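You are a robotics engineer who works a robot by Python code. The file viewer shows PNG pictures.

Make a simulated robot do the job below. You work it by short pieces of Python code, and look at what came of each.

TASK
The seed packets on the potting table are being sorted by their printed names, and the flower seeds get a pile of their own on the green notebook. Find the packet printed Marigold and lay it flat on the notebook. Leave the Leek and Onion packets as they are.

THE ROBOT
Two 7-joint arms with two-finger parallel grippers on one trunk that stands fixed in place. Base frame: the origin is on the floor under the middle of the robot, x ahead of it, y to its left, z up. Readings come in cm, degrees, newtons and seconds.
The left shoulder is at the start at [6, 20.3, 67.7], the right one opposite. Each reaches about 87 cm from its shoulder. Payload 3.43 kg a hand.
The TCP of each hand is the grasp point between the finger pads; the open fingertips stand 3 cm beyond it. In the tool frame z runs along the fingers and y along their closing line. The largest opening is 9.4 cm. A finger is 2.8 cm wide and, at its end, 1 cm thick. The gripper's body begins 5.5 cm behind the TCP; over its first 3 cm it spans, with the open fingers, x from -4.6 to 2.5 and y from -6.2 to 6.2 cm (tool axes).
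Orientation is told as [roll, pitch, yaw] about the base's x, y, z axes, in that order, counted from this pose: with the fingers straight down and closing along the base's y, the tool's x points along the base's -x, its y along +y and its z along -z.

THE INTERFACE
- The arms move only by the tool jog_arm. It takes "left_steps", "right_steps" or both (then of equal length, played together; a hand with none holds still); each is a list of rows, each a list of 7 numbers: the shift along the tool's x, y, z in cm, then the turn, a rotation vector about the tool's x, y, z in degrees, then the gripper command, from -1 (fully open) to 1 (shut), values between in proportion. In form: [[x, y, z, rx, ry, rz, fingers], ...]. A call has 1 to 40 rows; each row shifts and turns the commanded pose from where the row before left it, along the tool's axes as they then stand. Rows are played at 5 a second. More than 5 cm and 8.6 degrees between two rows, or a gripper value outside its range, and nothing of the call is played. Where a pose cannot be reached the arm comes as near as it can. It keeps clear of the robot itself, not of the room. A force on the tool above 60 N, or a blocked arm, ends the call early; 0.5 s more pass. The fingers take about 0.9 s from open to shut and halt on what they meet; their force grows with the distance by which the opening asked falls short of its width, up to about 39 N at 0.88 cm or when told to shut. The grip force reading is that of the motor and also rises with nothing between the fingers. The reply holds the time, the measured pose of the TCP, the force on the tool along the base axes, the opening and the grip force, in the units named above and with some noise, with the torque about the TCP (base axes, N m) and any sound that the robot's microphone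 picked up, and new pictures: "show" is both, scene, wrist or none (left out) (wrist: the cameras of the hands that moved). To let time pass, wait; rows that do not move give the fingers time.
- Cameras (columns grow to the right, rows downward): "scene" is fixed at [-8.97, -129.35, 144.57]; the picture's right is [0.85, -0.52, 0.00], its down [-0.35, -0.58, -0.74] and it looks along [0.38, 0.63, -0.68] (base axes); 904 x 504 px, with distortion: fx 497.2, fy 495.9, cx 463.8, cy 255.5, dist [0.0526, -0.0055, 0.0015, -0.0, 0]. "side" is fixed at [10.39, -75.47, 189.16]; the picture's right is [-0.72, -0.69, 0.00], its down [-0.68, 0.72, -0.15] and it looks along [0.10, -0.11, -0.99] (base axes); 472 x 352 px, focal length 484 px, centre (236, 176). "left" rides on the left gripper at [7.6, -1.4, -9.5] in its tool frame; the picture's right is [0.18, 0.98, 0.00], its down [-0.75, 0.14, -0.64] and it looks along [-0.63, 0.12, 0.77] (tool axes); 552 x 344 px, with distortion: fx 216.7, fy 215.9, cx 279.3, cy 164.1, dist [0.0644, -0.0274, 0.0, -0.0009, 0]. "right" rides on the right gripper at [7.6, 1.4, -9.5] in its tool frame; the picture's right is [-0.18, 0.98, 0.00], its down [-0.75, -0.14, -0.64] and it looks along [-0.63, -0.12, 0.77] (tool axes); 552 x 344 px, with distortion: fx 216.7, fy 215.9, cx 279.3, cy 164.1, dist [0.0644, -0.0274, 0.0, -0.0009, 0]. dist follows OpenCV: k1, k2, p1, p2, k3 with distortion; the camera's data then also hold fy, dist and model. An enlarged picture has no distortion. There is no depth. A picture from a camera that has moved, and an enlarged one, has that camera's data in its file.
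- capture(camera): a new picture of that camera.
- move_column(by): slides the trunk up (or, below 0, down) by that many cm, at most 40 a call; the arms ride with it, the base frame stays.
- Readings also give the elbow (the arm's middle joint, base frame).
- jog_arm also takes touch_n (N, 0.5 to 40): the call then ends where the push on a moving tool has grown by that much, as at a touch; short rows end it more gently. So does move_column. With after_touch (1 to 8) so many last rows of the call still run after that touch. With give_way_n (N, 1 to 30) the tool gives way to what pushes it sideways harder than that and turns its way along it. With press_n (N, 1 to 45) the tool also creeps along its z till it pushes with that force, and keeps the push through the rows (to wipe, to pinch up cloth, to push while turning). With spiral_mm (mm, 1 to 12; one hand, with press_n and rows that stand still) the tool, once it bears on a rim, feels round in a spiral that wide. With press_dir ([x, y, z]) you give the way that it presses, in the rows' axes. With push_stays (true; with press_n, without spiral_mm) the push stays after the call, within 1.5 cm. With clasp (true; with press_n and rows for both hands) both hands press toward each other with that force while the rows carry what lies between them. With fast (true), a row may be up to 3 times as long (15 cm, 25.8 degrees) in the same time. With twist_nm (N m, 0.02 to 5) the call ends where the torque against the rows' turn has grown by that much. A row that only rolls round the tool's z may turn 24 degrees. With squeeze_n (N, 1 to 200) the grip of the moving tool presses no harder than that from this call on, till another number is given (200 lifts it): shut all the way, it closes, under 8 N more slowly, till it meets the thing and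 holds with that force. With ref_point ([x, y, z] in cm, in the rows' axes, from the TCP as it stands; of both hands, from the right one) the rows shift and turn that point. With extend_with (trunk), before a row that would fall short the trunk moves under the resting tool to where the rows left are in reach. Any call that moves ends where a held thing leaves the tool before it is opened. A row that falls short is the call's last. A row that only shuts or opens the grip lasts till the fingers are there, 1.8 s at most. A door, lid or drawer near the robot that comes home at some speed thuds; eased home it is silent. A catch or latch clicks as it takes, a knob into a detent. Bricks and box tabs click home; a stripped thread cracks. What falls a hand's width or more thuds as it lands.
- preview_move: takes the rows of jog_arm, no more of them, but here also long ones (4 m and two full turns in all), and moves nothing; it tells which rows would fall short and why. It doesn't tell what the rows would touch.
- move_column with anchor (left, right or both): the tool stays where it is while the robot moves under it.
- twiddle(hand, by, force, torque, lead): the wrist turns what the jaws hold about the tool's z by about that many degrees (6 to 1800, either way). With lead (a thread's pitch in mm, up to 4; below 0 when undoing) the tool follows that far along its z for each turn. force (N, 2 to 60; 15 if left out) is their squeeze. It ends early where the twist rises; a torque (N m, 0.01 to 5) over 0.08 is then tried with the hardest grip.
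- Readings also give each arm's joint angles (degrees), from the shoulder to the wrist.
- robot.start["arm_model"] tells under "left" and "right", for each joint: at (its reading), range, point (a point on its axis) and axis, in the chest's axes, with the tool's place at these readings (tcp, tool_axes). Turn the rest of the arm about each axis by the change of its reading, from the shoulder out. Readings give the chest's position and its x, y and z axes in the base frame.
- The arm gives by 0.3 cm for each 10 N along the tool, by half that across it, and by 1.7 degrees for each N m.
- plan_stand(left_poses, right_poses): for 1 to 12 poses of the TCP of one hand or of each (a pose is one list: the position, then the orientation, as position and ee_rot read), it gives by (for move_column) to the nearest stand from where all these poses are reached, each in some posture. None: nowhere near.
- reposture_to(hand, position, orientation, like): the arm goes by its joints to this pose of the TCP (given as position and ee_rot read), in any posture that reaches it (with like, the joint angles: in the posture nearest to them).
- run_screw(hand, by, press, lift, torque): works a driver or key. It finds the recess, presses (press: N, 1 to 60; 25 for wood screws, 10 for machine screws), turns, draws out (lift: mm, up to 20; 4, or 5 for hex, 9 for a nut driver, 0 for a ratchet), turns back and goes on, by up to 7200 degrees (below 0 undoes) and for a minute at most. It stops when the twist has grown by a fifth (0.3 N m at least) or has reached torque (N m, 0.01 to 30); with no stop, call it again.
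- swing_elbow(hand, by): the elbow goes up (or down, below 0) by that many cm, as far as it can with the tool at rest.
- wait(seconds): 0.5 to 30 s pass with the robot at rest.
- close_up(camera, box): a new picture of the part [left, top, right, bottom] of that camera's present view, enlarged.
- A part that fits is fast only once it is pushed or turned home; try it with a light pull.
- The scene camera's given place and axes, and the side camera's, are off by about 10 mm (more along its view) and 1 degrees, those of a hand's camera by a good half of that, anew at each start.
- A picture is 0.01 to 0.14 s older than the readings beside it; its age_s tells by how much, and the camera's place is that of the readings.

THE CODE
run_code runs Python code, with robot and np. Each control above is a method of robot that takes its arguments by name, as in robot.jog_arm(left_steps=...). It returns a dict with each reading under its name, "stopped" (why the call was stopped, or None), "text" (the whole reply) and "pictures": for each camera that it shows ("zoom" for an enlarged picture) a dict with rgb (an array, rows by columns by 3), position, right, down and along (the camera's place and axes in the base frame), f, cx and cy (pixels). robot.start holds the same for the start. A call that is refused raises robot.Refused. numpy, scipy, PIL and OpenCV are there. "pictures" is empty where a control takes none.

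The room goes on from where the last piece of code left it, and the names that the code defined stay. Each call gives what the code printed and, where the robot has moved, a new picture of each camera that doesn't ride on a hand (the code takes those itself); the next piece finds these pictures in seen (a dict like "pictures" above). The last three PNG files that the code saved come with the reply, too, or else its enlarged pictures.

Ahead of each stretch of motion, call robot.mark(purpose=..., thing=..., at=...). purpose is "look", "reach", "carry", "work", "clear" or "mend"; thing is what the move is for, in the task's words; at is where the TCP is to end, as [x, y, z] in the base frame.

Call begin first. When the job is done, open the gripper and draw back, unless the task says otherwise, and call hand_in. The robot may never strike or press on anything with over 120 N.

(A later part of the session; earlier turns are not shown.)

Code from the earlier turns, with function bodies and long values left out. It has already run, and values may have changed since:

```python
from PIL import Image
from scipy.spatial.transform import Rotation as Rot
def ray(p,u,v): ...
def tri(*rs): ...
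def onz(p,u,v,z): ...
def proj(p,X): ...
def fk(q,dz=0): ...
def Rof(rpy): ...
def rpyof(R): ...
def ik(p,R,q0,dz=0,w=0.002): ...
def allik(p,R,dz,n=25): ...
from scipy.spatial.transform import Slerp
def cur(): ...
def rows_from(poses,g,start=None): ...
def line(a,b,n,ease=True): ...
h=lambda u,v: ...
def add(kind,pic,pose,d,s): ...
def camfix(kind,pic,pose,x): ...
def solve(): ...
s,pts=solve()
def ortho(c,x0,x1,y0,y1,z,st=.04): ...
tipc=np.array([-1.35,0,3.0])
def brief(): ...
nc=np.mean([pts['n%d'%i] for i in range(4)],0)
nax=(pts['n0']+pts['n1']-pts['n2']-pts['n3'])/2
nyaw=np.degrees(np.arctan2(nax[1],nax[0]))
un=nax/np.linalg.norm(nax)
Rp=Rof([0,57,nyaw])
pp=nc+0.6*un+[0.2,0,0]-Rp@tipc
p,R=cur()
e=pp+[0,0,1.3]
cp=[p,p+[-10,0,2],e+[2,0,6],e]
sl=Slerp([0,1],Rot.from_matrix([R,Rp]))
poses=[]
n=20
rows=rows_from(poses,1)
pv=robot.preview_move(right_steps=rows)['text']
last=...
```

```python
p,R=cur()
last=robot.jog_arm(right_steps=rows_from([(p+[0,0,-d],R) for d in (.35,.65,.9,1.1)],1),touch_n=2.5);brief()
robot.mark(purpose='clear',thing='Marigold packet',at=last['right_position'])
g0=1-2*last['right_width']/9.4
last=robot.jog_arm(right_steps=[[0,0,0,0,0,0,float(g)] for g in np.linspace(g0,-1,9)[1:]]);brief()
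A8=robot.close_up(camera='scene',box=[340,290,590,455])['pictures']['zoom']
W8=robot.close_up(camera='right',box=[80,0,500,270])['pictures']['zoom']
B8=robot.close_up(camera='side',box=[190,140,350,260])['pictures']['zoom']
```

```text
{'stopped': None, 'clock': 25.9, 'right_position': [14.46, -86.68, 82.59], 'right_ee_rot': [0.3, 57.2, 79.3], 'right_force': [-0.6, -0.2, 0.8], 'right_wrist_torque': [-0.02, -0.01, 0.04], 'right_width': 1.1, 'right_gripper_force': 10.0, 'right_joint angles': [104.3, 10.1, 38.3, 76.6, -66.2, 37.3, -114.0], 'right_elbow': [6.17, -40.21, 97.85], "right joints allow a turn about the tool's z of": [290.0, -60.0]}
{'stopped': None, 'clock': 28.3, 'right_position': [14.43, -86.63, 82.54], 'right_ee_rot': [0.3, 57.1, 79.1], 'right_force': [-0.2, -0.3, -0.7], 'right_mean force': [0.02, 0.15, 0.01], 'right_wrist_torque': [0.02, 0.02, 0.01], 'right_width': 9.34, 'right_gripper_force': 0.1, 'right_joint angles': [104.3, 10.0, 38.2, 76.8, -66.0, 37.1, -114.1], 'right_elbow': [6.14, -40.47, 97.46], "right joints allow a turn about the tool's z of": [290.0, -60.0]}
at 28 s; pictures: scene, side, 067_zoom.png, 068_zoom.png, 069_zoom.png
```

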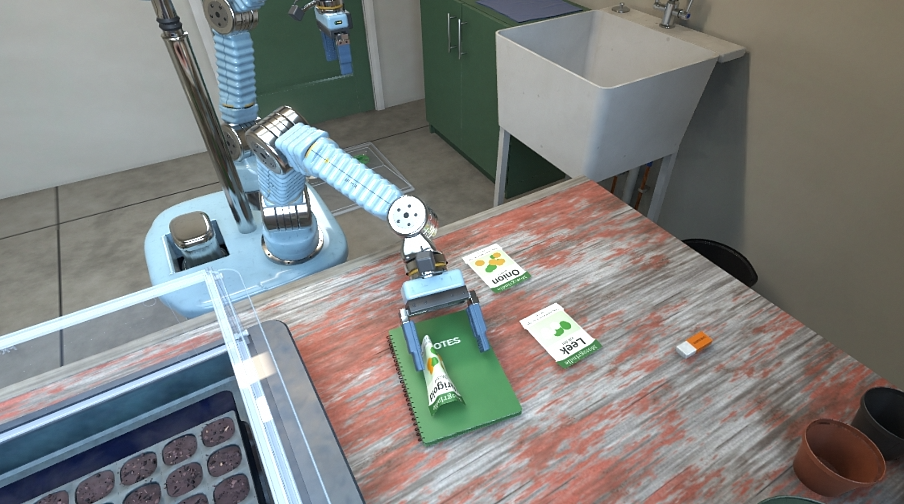

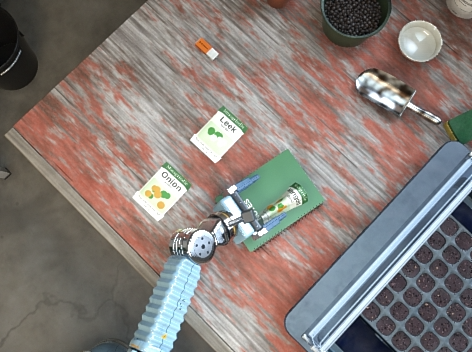

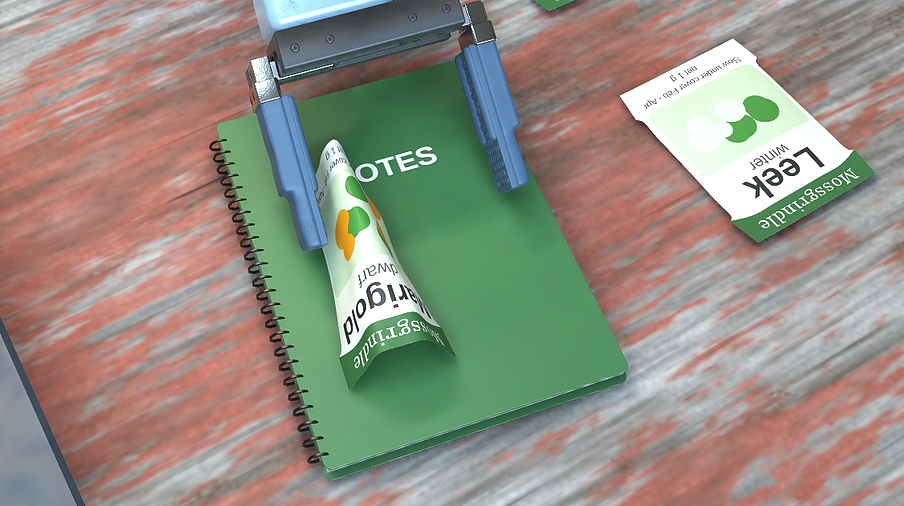

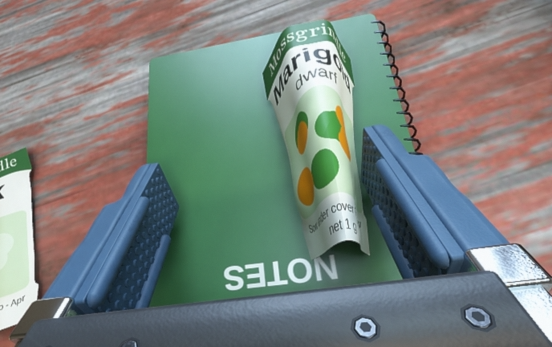

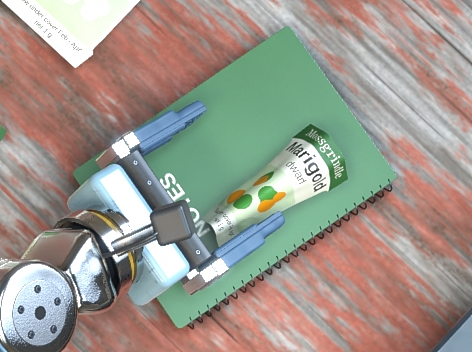

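```python
last=robot.wait(seconds=2);brief()
pose9=cur()
A9=robot.close_up(camera='scene',box=[370,320,540,430])['pictures']['zoom']
W9=robot.close_up(camera='right',box=[180,5,460,215])['pictures']['zoom']
B9=robot.close_up(camera='side',box=[240,170,330,238])['pictures']['zoom']
def sv(**k):
    for nm,c in k.items(): Image.fromarray(c['rgb']).resize((c['rgb'].shape[1]*2,c['rgb'].shape[0]*2),Image.LANCZOS).save(nm+'.png')
sv(A9=A9,W9=W9,B9=B9)
```

```text
{'stopped': None, 'clock': 30.3, 'right_position': [14.42, -86.66, 82.54], 'right_ee_rot': [0.3, 56.9, 79.3], 'right_force': [0.2, 0.9, 0.0], 'right_mean force': [0.04, -0.08, -0.01], 'right_wrist_torque': [-0.03, 0.01, 0.0], 'right_width': 9.34, 'right_gripper_force': 0.1, 'right_joint angles': [104.3, 10.0, 38.2, 76.7, -66.0, 37.2, -114.1], 'right_elbow': [6.14, -40.47, 97.46]}
at 30 s; pictures: scene, side, A9.png, W9.png, B9.png
```

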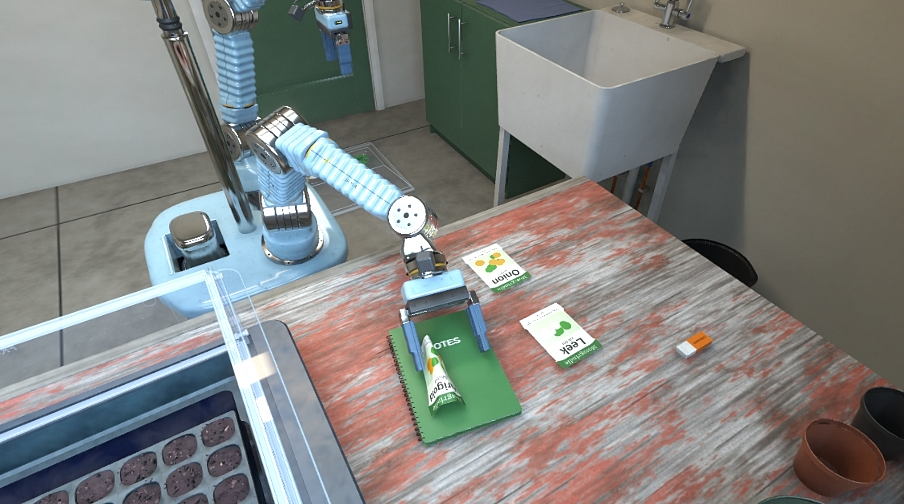

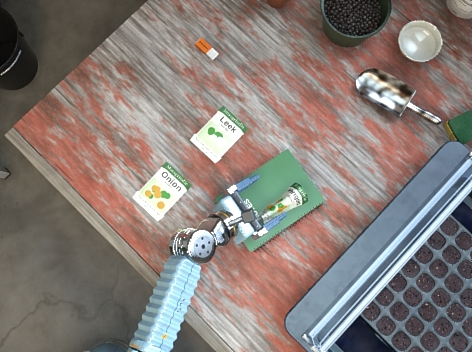

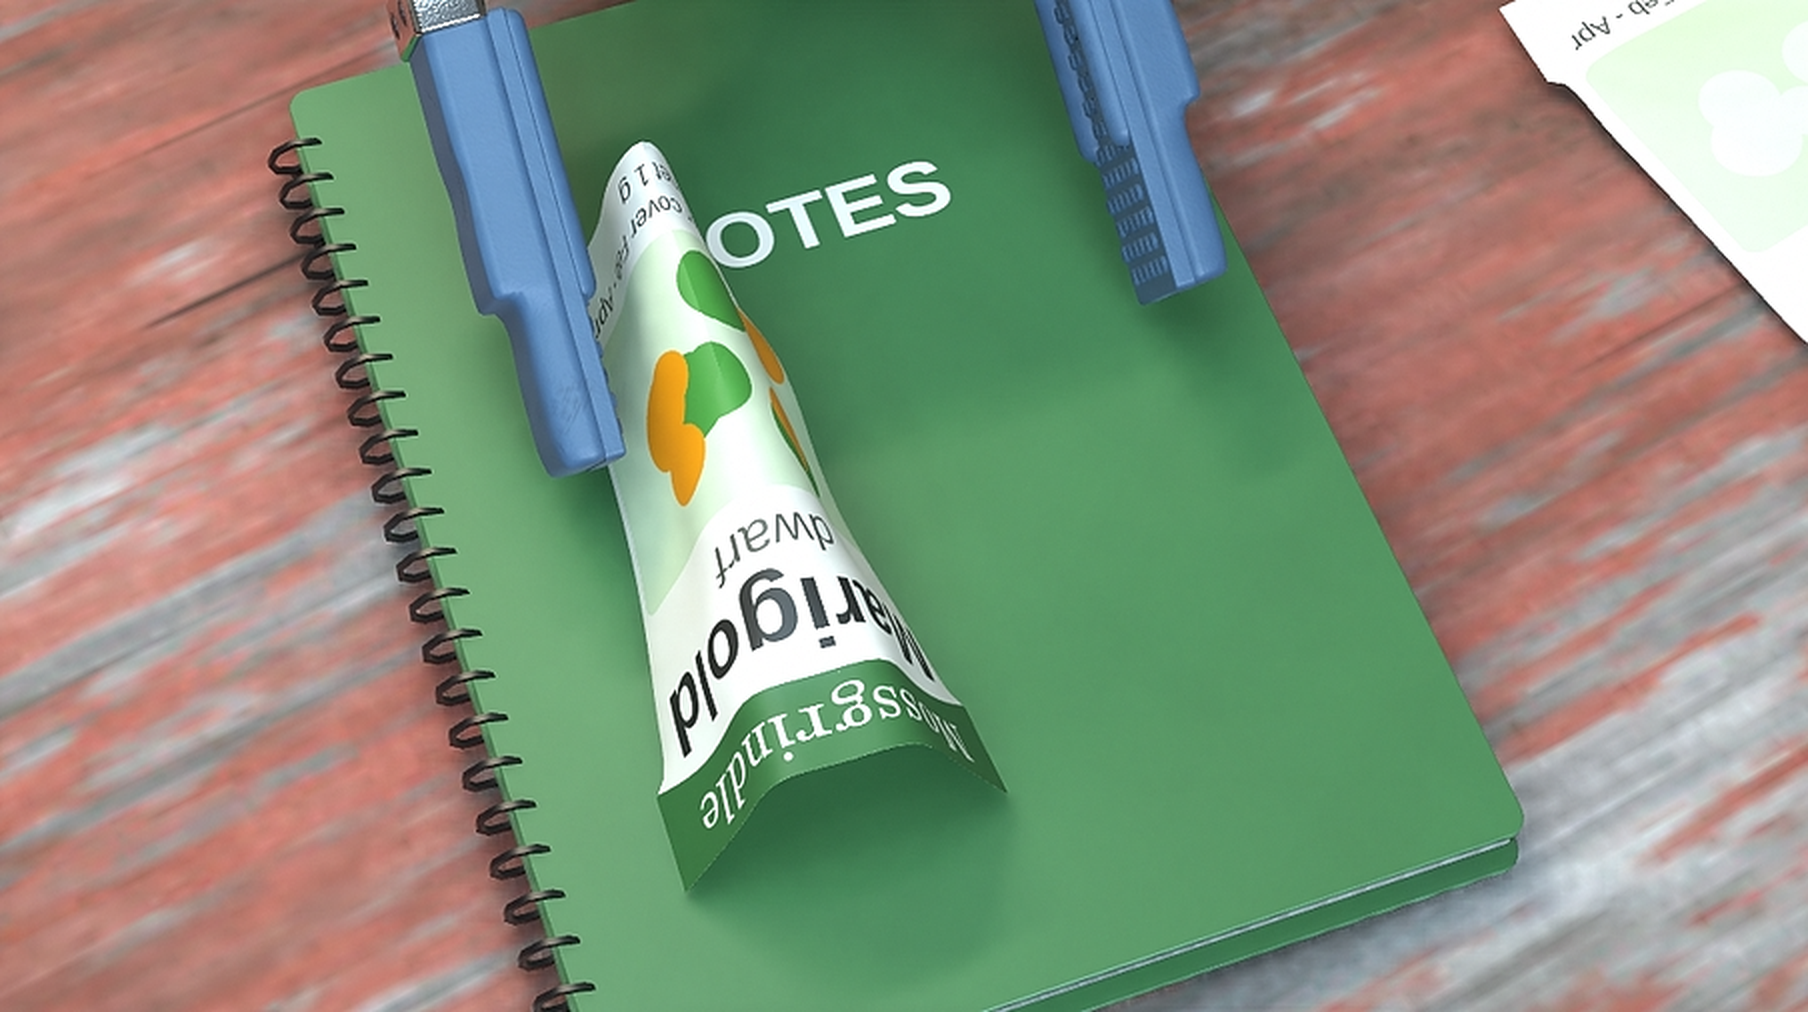

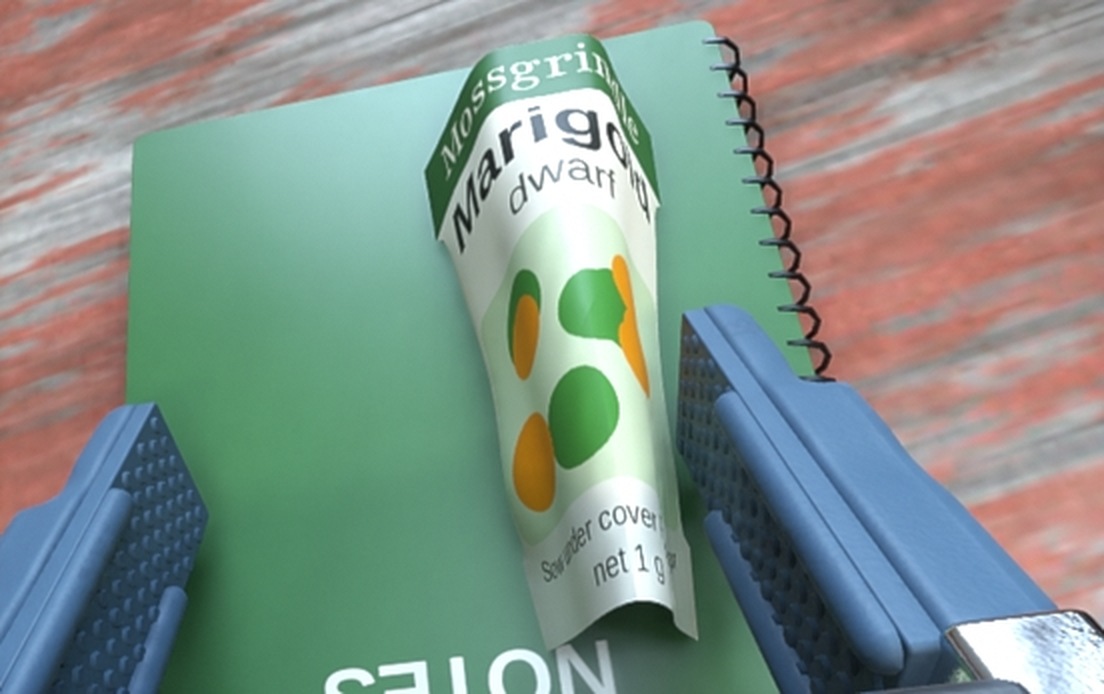

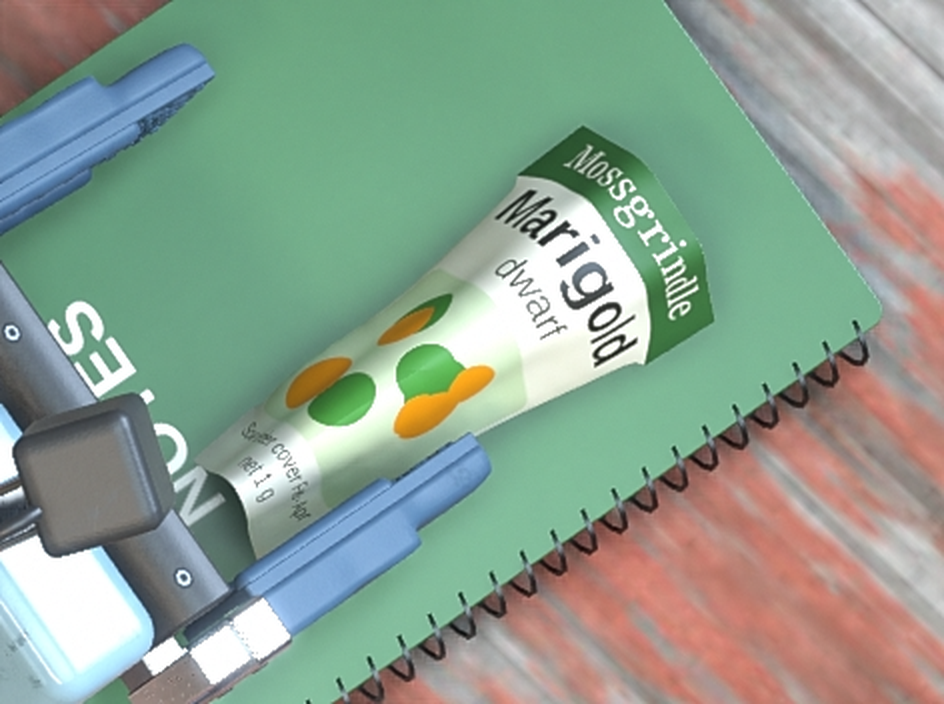

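```python
def T3(A,B,W,pose,a=None,b=None,w=None):
    rs=[]
    if a: rs.append(ray(camfix('scene',A,pose,s.x),*h(*a)))
    if b: rs.append(ray(camfix('side',B,pose,s.x),*h(*b)))
    if w: rs.append(ray(camfix('hand',W,pose,s.x),*h(*w)))
    return tri(*rs)
un=np.array([un[0],un[1],0]);un/=np.linalg.norm(un);vn=np.array([un[1],-un[0],0]);NB=np.array([vn,un,[0,0,1]])
nb=lambda X:NB@(X-nc)
for nm,a,b,w in [('farM',(1008,794),(583,125),(425,171)),('fard',(687,892),(714,321),None),('bandM',None,(516,175),(436,240)),('bandd',(657,796),(646,364),(659,205)),
   ('nearS',None,(193,462),(547,652)),('nearA',None,(258,560),(698,639)),('ridge near',(642,141),(222,478),(640,601)),('ridge far',(840,756),(682,205),(548,38)),('g',(790,600),(598,280),(580,125)),('green',(712,342),(424,380),(607,338))]:
    X,r=T3(A9,B9,W9,pose9,a,b,w);print(nm,nb(X),r)
p,R=cur()
for y in(-4.67,4.67): print(nb(p+R@[-1.35,y,3]),nb(p+R@[1.35,y,3]))
```

```text
farM [-0.19 -7.25  0.2 ] [0.11, 0.12, 0.22]
fard [-5.26 -7.11  0.09] [0.01, 0.01]
bandM [-0.3  -5.39  0.09] [0.16, 0.16]
bandd [-5.26 -5.32  0.04] [0.06, 0.08, 0.13]
nearS [-1.45  4.4   3.47] [0.0, 0.0]
nearA [-3.91  4.29  1.72] [0.02, 0.02]
ridge near [-2.43  4.02  4.13] [0.1, 0.35, 0.3]
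ridge far [-2.96 -7.39  2.94] [0.14, 0.17, 0.28]
g [-3.1  -4.84  3.39] [0.33, 0.16, 0.33]
green [-2.8  -0.33  4.01] [0.22, 0.28, 0.33]
[4.66 0.56 0.49] [ 4.68 -0.92  2.75]
[-4.68  0.49  0.52] [-4.66 -0.99  2.78]
at 30 s; pictures: none, as the robot has not moved
```

```python
cb_=camfix('side',B9,pose9,s.x);cw_=camfix('hand',W9,pose9,s.x);ca_=camfix('scene',A9,pose9,s.x)
z=nc[2]+.1
print('side',[nb(onz(cb_,*h(*a),z)) for a in [(193,462),(258,560),(350,335),(470,434),(583,125),(714,321),(885,315)]])
print('hand',[nb(onz(cw_,*h(*a),z)) for a in [(547,652),(698,639),(497,410),(663,390),(425,171),(133,135),(708,18)]])
print('finger side',proj(cb_,p+R@[1.35,4.67,2.93])*2,proj(cb_,p+R@[1.35,-4.67,2.93])*2)
print('finger scene',proj(ca_,p+R@[1.35,4.67,2.93])*2,proj(ca_,p+R@[1.35,-4.67,2.93])*2)
print(nb(T3(A9,B9,W9,pose9,(626,456),(469,433))[0]),nb(T3(A9,B9,W9,pose9,(1176,292),(214,76))[0]))
for nm,a,b in [('ridge near',(642,141),(222,478)),('g',(790,600),(598,280)),('green',(712,342),(403,385))]:
    print(nm,nb(T3(A9,B9,W9,pose9,a,b)[0]))
```

```text
side [array([-1.32,  4.14,  0.1 ]), array([-3.89,  4.19,  0.1 ]), array([-0.98, -0.31,  0.1 ]), array([-4.25, -1.24,  0.1 ]), array([-0.07, -7.26,  0.1 ]), array([-5.26, -7.11,  0.1 ]), array([ -7.28, -10.3 ,   0.1 ])]
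hand [array([-1.56,  4.03,  0.1 ]), array([-4.28,  4.11,  0.1 ]), array([-1.28, -0.99,  0.1 ]), array([-4.62, -0.87,  0.1 ]), array([-0.41, -7.32,  0.1 ]), array([  6.91, -10.19,   0.1 ]), array([ -7.43, -10.12,   0.1 ])]
finger side [481.12 447.06] [229.38  93.45]
finger scene [601.81 456.07] [1147.71  292.61]
[-4.26 -0.91  2.62] [ 5.21 -0.83  2.55]
ridge near [-2.26  4.14  3.81]
g [-2.99 -4.98  3.71]
green [-2.6  -0.19  3.94]
at 30 s; pictures: none, as the robot has not moved
```

```python
def tcp_at(v,u_,hh,R): return nc+NB.T@np.array([v,u_,hh+0.22])-R@tipc
gw=lambda w:1-2*w/9.4
p,R=cur();R=Rp
a=tcp_at(0.2,-1.0,0.3,R)
robot.mark(purpose='mend',thing='Marigold packet',at=[float(x) for x in a])
last=robot.jog_arm(right_steps=rows_from(line(cur(),(a,R),8),np.linspace(-1,gw(4.1),9)[1:]));brief()
Wa=robot.close_up(camera='right',box=[140,5,420,215])['pictures']['zoom']
b=tcp_at(0.1,-1.6,4.8,R)
robot.mark(purpose='mend',thing='Marigold packet',at=[float(x) for x in b])
last=robot.jog_arm(right_steps=rows_from(line(cur(),(b,R),6),gw(4.1)));brief()
def look():
    global Ax,Bx,Wx,posex
    posex=cur()
    Ax=robot.close_up(camera='scene',box=[370,320,540,430])['pictures']['zoom']
    Wx=robot.close_up(camera='right',box=[130,30,450,250])['pictures']['zoom']
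    Bx=robot.close_up(camera='side',box=[228,160,328,235])['pictures']['zoom']
    sv(Ax=Ax,Wx=Wx,Bx=Bx)
look()
```

```text
{'stopped': None, 'clock': 33.9, 'right_position': [14.4, -88.16, 82.47], 'right_ee_rot': [-0.2, 57.1, 78.5], 'right_force': [-0.2, -0.6, 0.0], 'right_wrist_torque': [0.02, 0.01, 0.06], 'right_width': 4.24, 'right_gripper_force': 0.0, 'right_joint angles': [102.7, 13.1, 37.9, 72.3, -66.5, 38.8, -115.6], 'right_elbow': [5.89, -41.73, 96.55], "right joints allow a turn about the tool's z of": [290.0, -60.0]}
{'stopped': None, 'clock': 35.5, 'right_position': [14.1, -88.95, 87.02], 'right_ee_rot': [-0.3, 56.9, 78.4], 'right_force': [0.2, -0.2, -0.9], 'right_wrist_torque': [-0.02, -0.01, -0.03], 'right_width': 4.24, 'right_gripper_force': 0.2, 'right_joint angles': [102.1, 14.2, 39.8, 62.6, -60.1, 44.5, -126.0], 'right_elbow': [5.99, -42.31, 96.08], "right joints allow a turn about the tool's z of": [300.0, -50.0]}
at 36 s; pictures: scene, side, Ax.png, Wx.png, Bx.png
```

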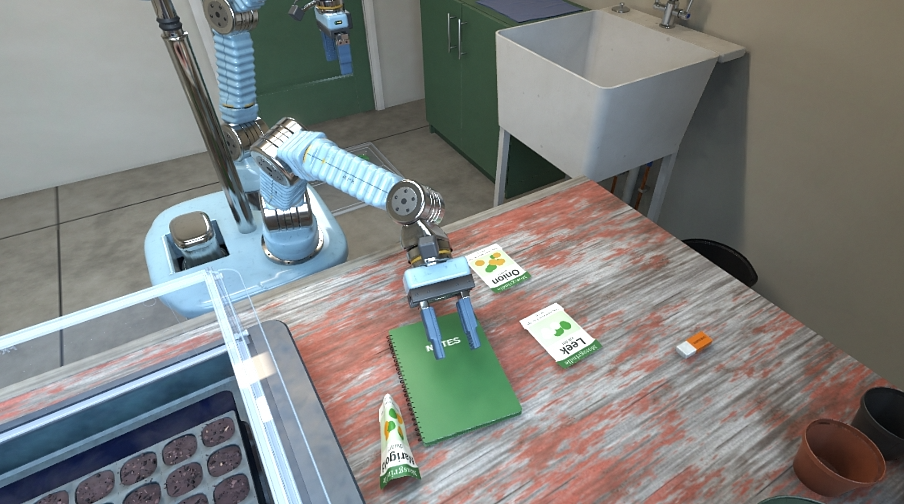

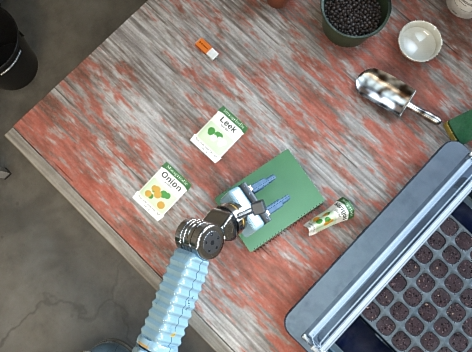

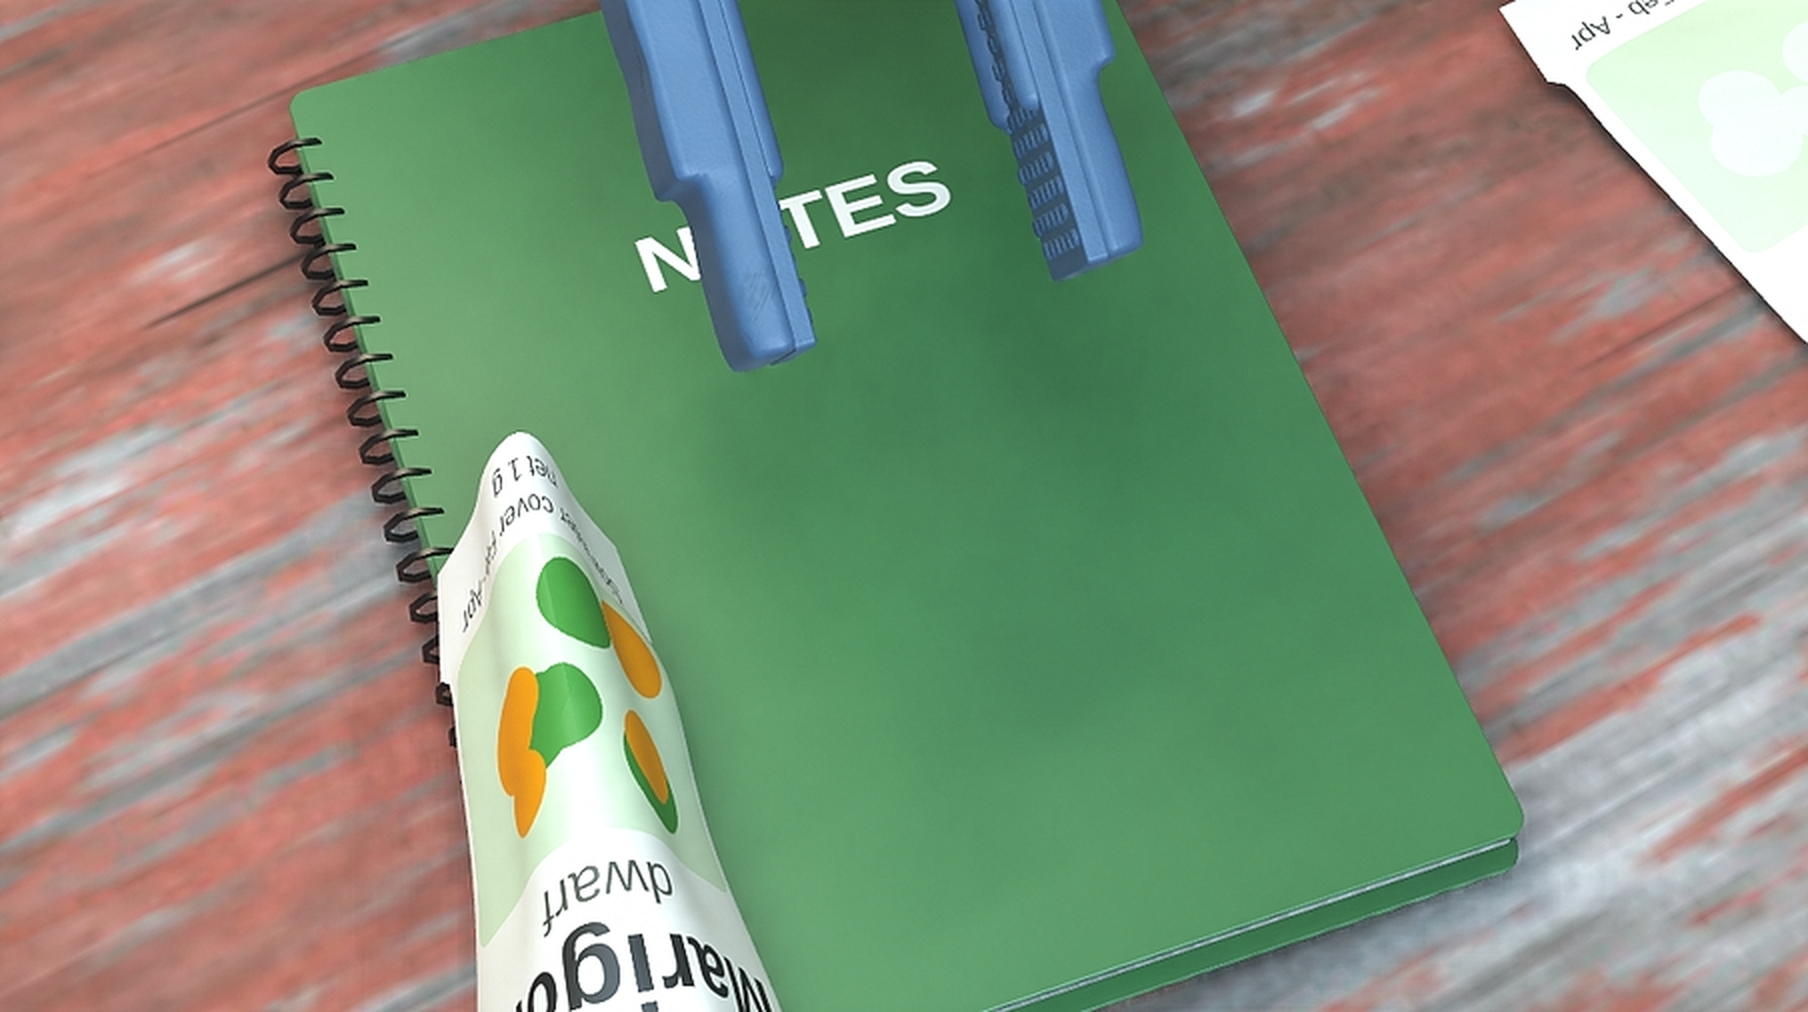

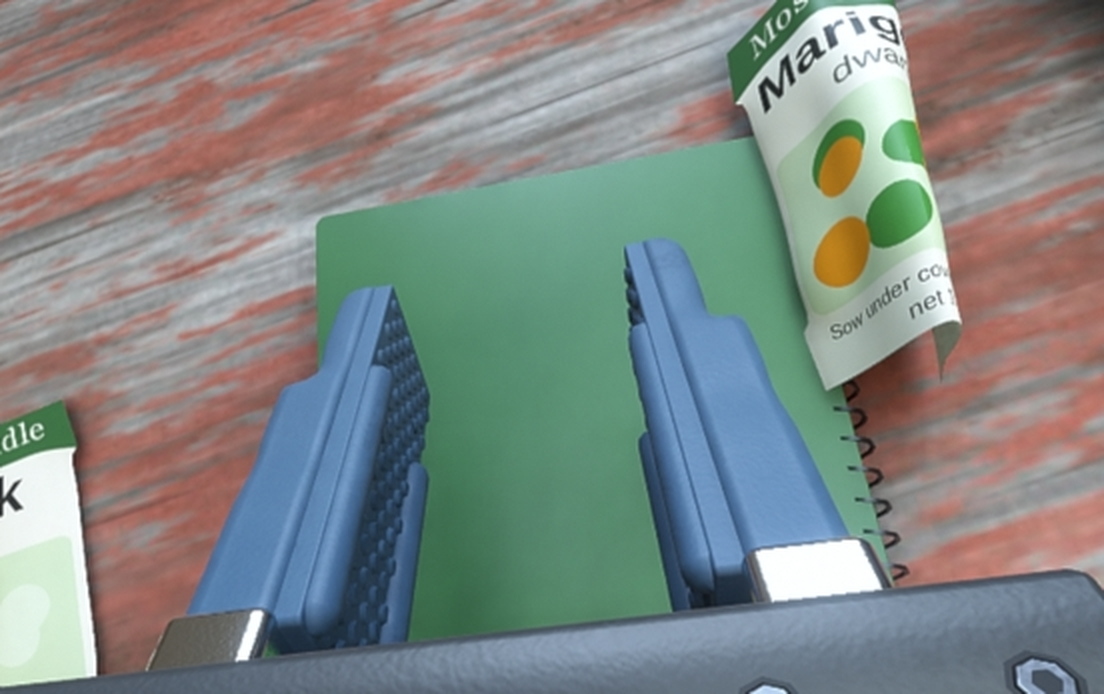

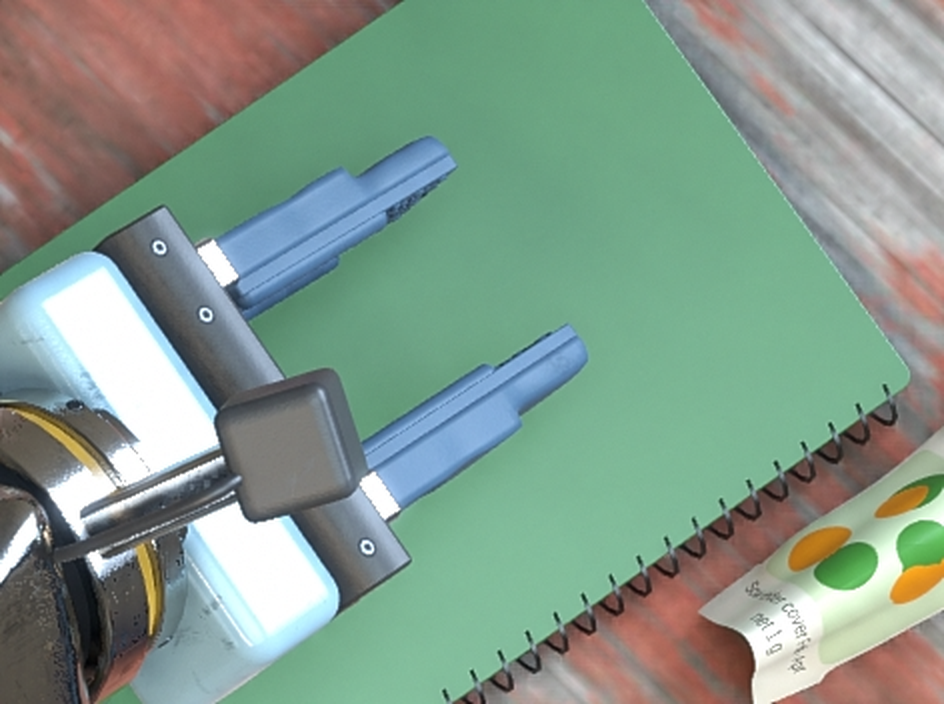

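```python
print(last['text'])
print([c['age_s'] for c in (Ax,Wx,Bx)])
print(nb(T3(Ax,Bx,Wx,posex,(520,432),(735,630))[0]),T3(Ax,Bx,Wx,posex,(520,432),(735,630)))
Ay=robot.close_up(camera='scene',box=[280,300,600,504])['pictures']['zoom']
By=robot.close_up(camera='side',box=[200,130,420,295])['pictures']['zoom']
Image.fromarray(Wa['rgb']).save('Wa.png');Image.fromarray(Ay['rgb']).save('Ay.png');sv(By=By)
```

```text
clock: 35.5
left_position: [31.2, -1.94, 96.51]
left_ee_rot: [0.0, 0.1, 0.0]
left_force: [0.3, 0.8, 0.0]
left_wrist_torque: [0.0, 0.03, 0.0]
left_width: 9.4
left_gripper_force: 0.1
left_joint angles: [-64.7, 16.9, -12.4, 70.3, -8.9, 109.0, 50.6]
left_elbow: [12.22, 20.05, 103.54]
right_position: [14.1, -88.95, 87.02]
right_ee_rot: [-0.3, 56.9, 78.4]
right_force: [0.2, -0.2, -0.9]
right_wrist_torque: [-0.02, -0.01, -0.03]
right_width: 4.24
right_gripper_force: 0.2
right_joint angles: [102.1, 14.2, 39.8, 62.6, -60.1, 44.5, -126.0]
right_elbow: [5.99, -42.31, 96.08]
right joints allow a turn about the tool's z of: [300.0, -50.0]
trunk travel left (down, up): [-25.0, 0.0]
chest position: [0.02, -0.16, 69.45]
chest axes: [[1.0, 0.0, -0.0011], [0.0, 1.0, 0.002], [0.0011, -0.002, 1.0]]
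[0.016, 0.034, 0.04]
[-7.9  -2.56  6.9 ] (array([  5.72, -89.87,  86.17]), [1.64, 1.64])
at 36 s; pictures: Wa.png, Ay.png, By.png
```

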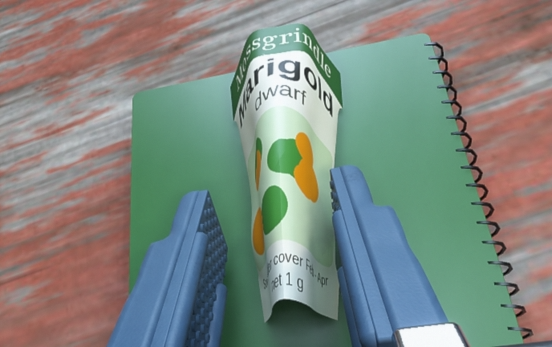

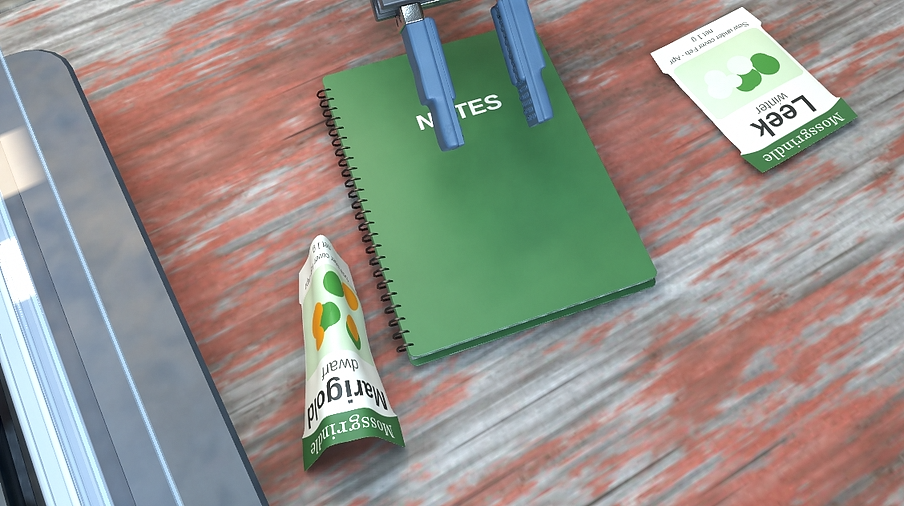

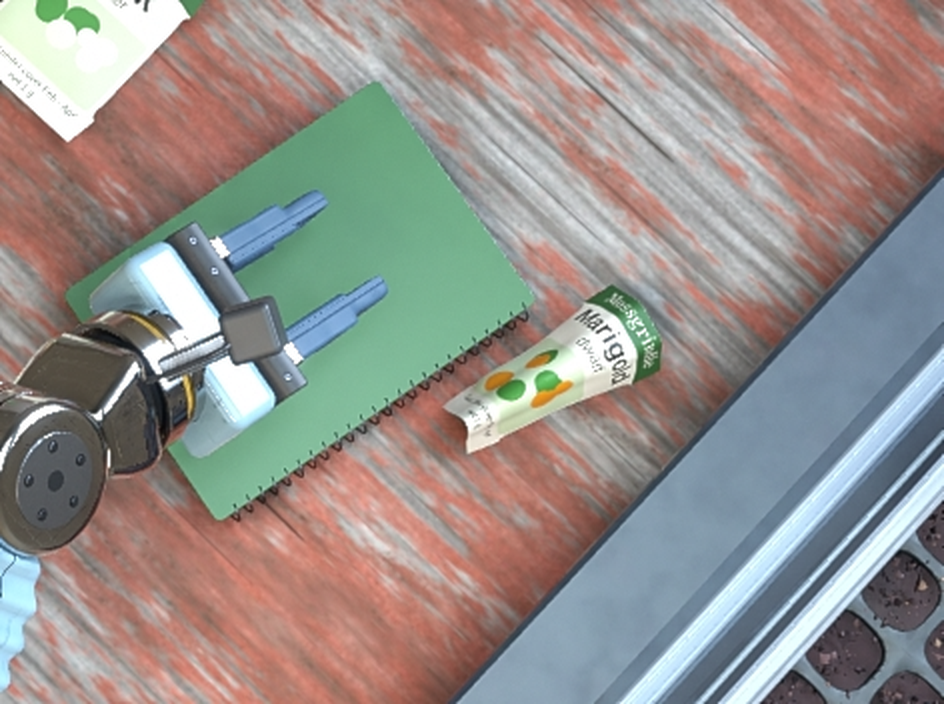

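```python
Az=robot.close_up(camera='scene',box=[320,380,500,500])['pictures']['zoom']
Bz=robot.close_up(camera='side',box=[290,185,370,245])['pictures']['zoom']
Wz=robot.close_up(camera='right',box=[310,0,552,170])['pictures']['zoom'];posez=cur()
sv(Az=Az,Bz=Bz,Wz=Wz)
cby=camfix('side',By,posez,s.x)
print([onz(cby,*h(*a),78.0) for a in [(443,406),(467,453),(613,285),(659,367)]])
print('propagator base',[onz(cby,*h(*a),79.0) for a in [(455,700),(943,175)]])
cS=camfix('scene',seen['scene'],posez,s.x);cT=camfix('side',seen['side'],posez,s.x)
print('lid corner',tri(ray(cS,212,270),ray(cT,312,345)))
```

```text
[array([  4.45, -90.19,  78.  ]), array([  1.82, -89.25,  78.  ]), array([   2.31, -101.4 ,   78.  ]), array([ -2.46, -99.84,  78.  ])]
propagator base [array([ -6.37, -79.32,  79.  ]), array([  -6.38, -118.05,   79.  ])]
lid corner (array([-10.73, -72.8 ,  99.1 ]), [0.67, 0.67])
at 36 s; pictures: Az.png, Bz.png, Wz.png
```

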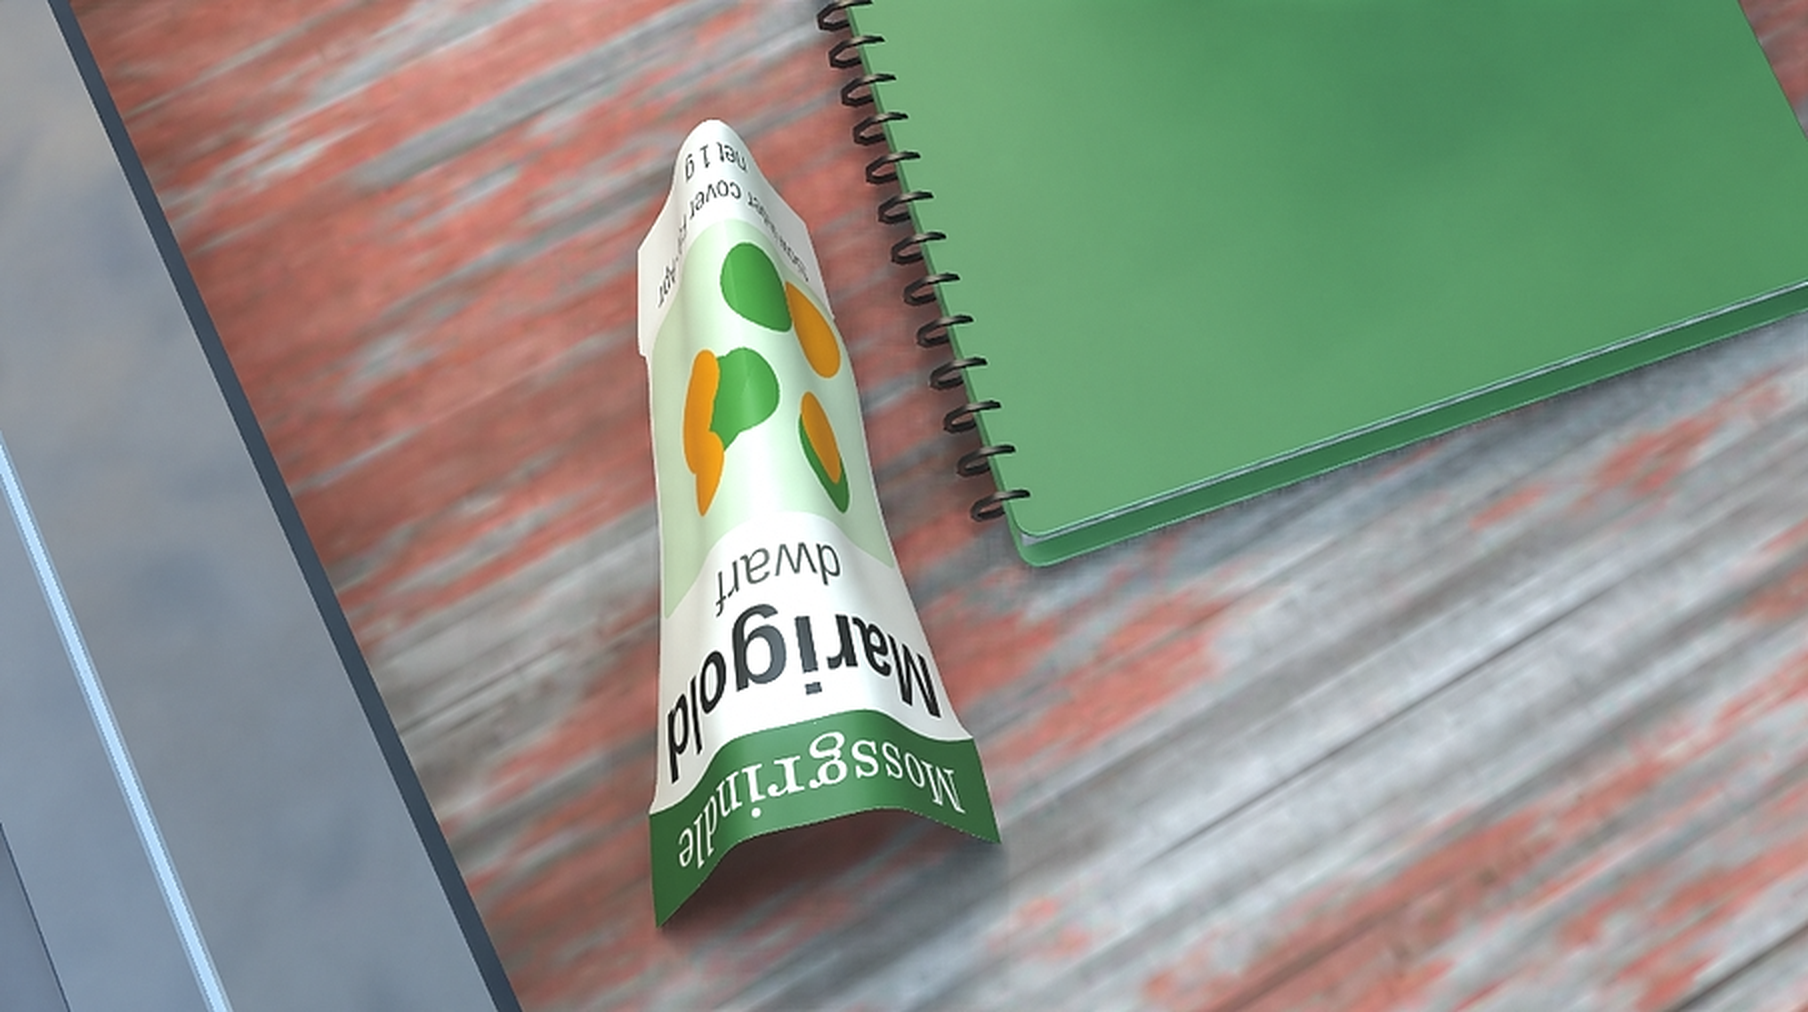

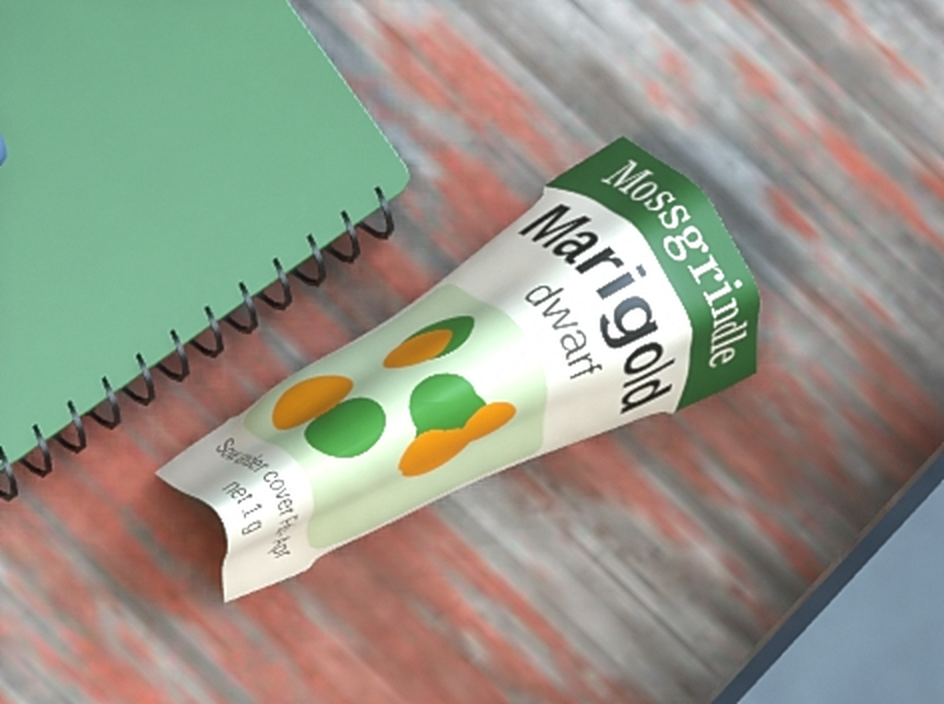

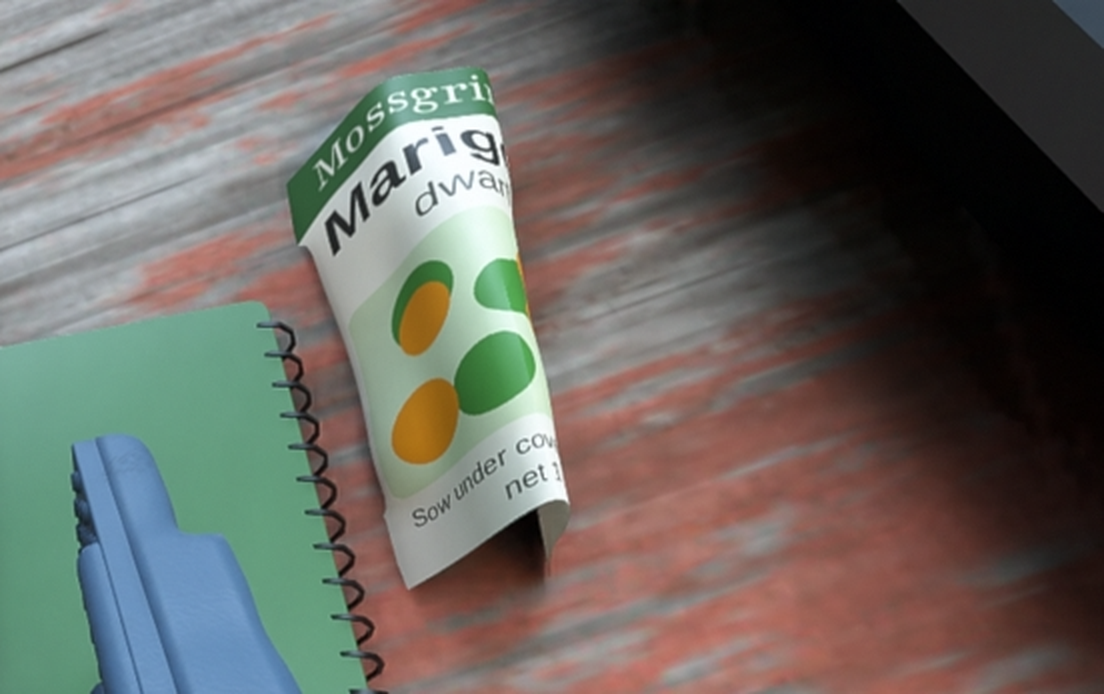

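```python
ca_=camfix('scene',Az,posez,s.x);cb_=camfix('side',Bz,posez,s.x);cw_=camfix('hand',Wz,posez,s.x)
for z in (80,84,86,88,90,92):
    print(z,[onz(ca_,*h(*a),z)[0].round(2) for a in[(50,0),(503,1010)]],[onz(cb_,*h(*a),z)[0].round(2) for a in[(735,703),(943,474)]],onz(cw_,*h(1055,0),z)[0].round(2))
K={}
for nm,a,b,w in [('farM',(1001,843),(623,136),(287,184)),('fard',(659,927),(756,372),None),('nearS',(805,223),(156,473),(409,590)),('nearA',(638,250),(224,602),(546,577)),('ridge near',(712,120),(222,512),(562,503)),('ridge far',(815,815),(730,240),(440,68)),('idot',(812,688),(612,258),None),('ncorner',(1026,540),(413,182),(262,300)),('spiral',(972,510),(389,235),(296,340))]:
    X,r=T3(Az,Bz,Wz,posez,a,b,w);K[nm]=X;print(nm,X,r)
print([onz(cb_,*h(*a),78.0) for a in[(330,360),(400,520),(410,305),(490,475)]])
n_=(K['nearS']+K['nearA'])/2;f_=(K['farM']+K['fard'])/2;d=n_-f_;print((n_+f_)/2,np.degrees(np.arctan2(d[1],d[0])))
Pz=robot.close_up(camera='scene',box=[120,240,420,504])['pictures']['zoom']
Qz=robot.close_up(camera='side',box=[260,130,472,352])['pictures']['zoom']
```

```text
80 [np.float64(-5.3), np.float64(-5.23)] [np.float64(-6.35), np.float64(-6.28)] -12.96
84 [np.float64(-5.48), np.float64(-5.41)] [np.float64(-5.71), np.float64(-5.65)] -6.98
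86 [np.float64(-5.57), np.float64(-5.5)] [np.float64(-5.39), np.float64(-5.33)] -3.99
88 [np.float64(-5.66), np.float64(-5.59)] [np.float64(-5.07), np.float64(-5.01)] -0.99
90 [np.float64(-5.75), np.float64(-5.68)] [np.float64(-4.75), np.float64(-4.69)] 2.0
92 [np.float64(-5.83), np.float64(-5.77)] [np.float64(-4.43), np.float64(-4.38)] 4.99
farM [   2.28 -101.3    78.24] [0.09, 0.1, 0.2]
fard [ -2.64 -99.76  78.09] [0.0, 0.0]
nearS [  4.36 -90.13  78.25] [0.1, 0.08, 0.15]
nearA [  1.73 -89.27  78.43] [0.06, 0.12, 0.09]
ridge near [  3.17 -89.87  82.1 ] [0.1, 0.13, 0.2]
ridge far [  -0.32 -100.62   80.95] [0.12, 0.1, 0.22]
idot [  0.86 -98.84  80.54] [0.26, 0.26]
ncorner [  4.7  -97.62  79.22] [0.11, 0.08, 0.17]
spiral [  4.28 -96.56  78.86] [0.1, 0.11, 0.2]
[array([  3.49, -94.13,  78.  ]), array([  0.39, -92.79,  78.  ]), array([  3.1 , -96.02,  78.  ]), array([ -0.27, -94.66,  78.  ])]
[  1.43 -95.12  78.25] 73.41473043044248
at 36 s; pictures: 088_zoom.png, 089_zoom.png
```

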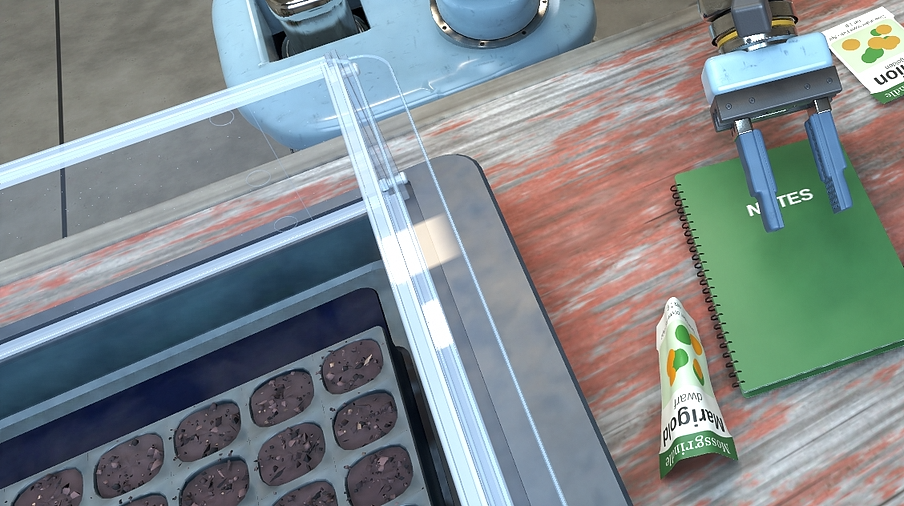

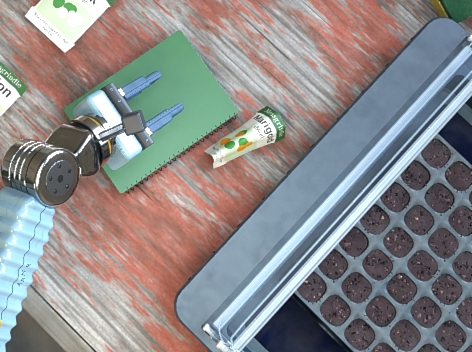

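```python
R2=Rof([0,57,73.4]);u2=np.array([np.cos(np.radians(73.4)),np.sin(np.radians(73.4)),0])
g2=np.array([1.38,-95.12,80.1])+1.0*u2-R2@tipc
def bez(cp,Ra,Rb,n):
    sl=Slerp([0,1],Rot.from_matrix([Ra,Rb]));out=[]
    for i in range(1,n+1):
        t=(1-np.cos(np.pi*i/n))/2
        out.append(((1-t)**3*cp[0]+3*t*(1-t)**2*cp[1]+3*t*t*(1-t)*cp[2]+t**3*cp[3],sl(t).as_matrix()))
    return out
p,R=cur()
ab=g2+[0,0,2.6]
poses=bez([p,p+[-5,-1,.5],ab+[0.5,0,3],ab],R,R2,11)+line((ab,R2),(g2,R2),5)
rows=rows_from(poses,np.r_[np.linspace(gw(4.2),gw(5.2),6),[gw(5.2)]*10])
pv=robot.preview_move(right_steps=rows)['text'];print(pv,g2)
if 'every row' in pv:
    robot.mark(purpose='mend',thing='Marigold packet',at=[float(x) for x in g2])
    last=robot.jog_arm(right_steps=rows);brief()
    posez=cur()
    Az=robot.close_up(camera='scene',box=[310,360,510,500])['pictures']['zoom']
    Bz=robot.close_up(camera='side',box=[280,185,370,255])['pictures']['zoom']
    Wz=robot.close_up(camera='right',box=[130,30,450,250])['pictures']['zoom']
```

```text
every row is in reach [  2.17 -92.46  82.87]
{'stopped': None, 'clock': 39.8, 'right_position': [2.32, -92.19, 82.98], 'right_ee_rot': [0.3, 57.4, 73.1], 'right_force': [-0.5, -0.6, -0.4], 'right_wrist_torque': [-0.02, -0.01, 0.0], 'right_width': 5.17, 'right_gripper_force': 0.1, 'right_joint angles': [113.3, 19.1, 38.0, 61.3, -56.3, 36.3, -129.8], 'right_elbow': [2.69, -43.94, 94.33], "right joints allow a turn about the tool's z of": [360.0, -40.0]}
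at 40 s; pictures: scene, side, 092_zoom.png, 093_zoom.png, 094_zoom.png
```

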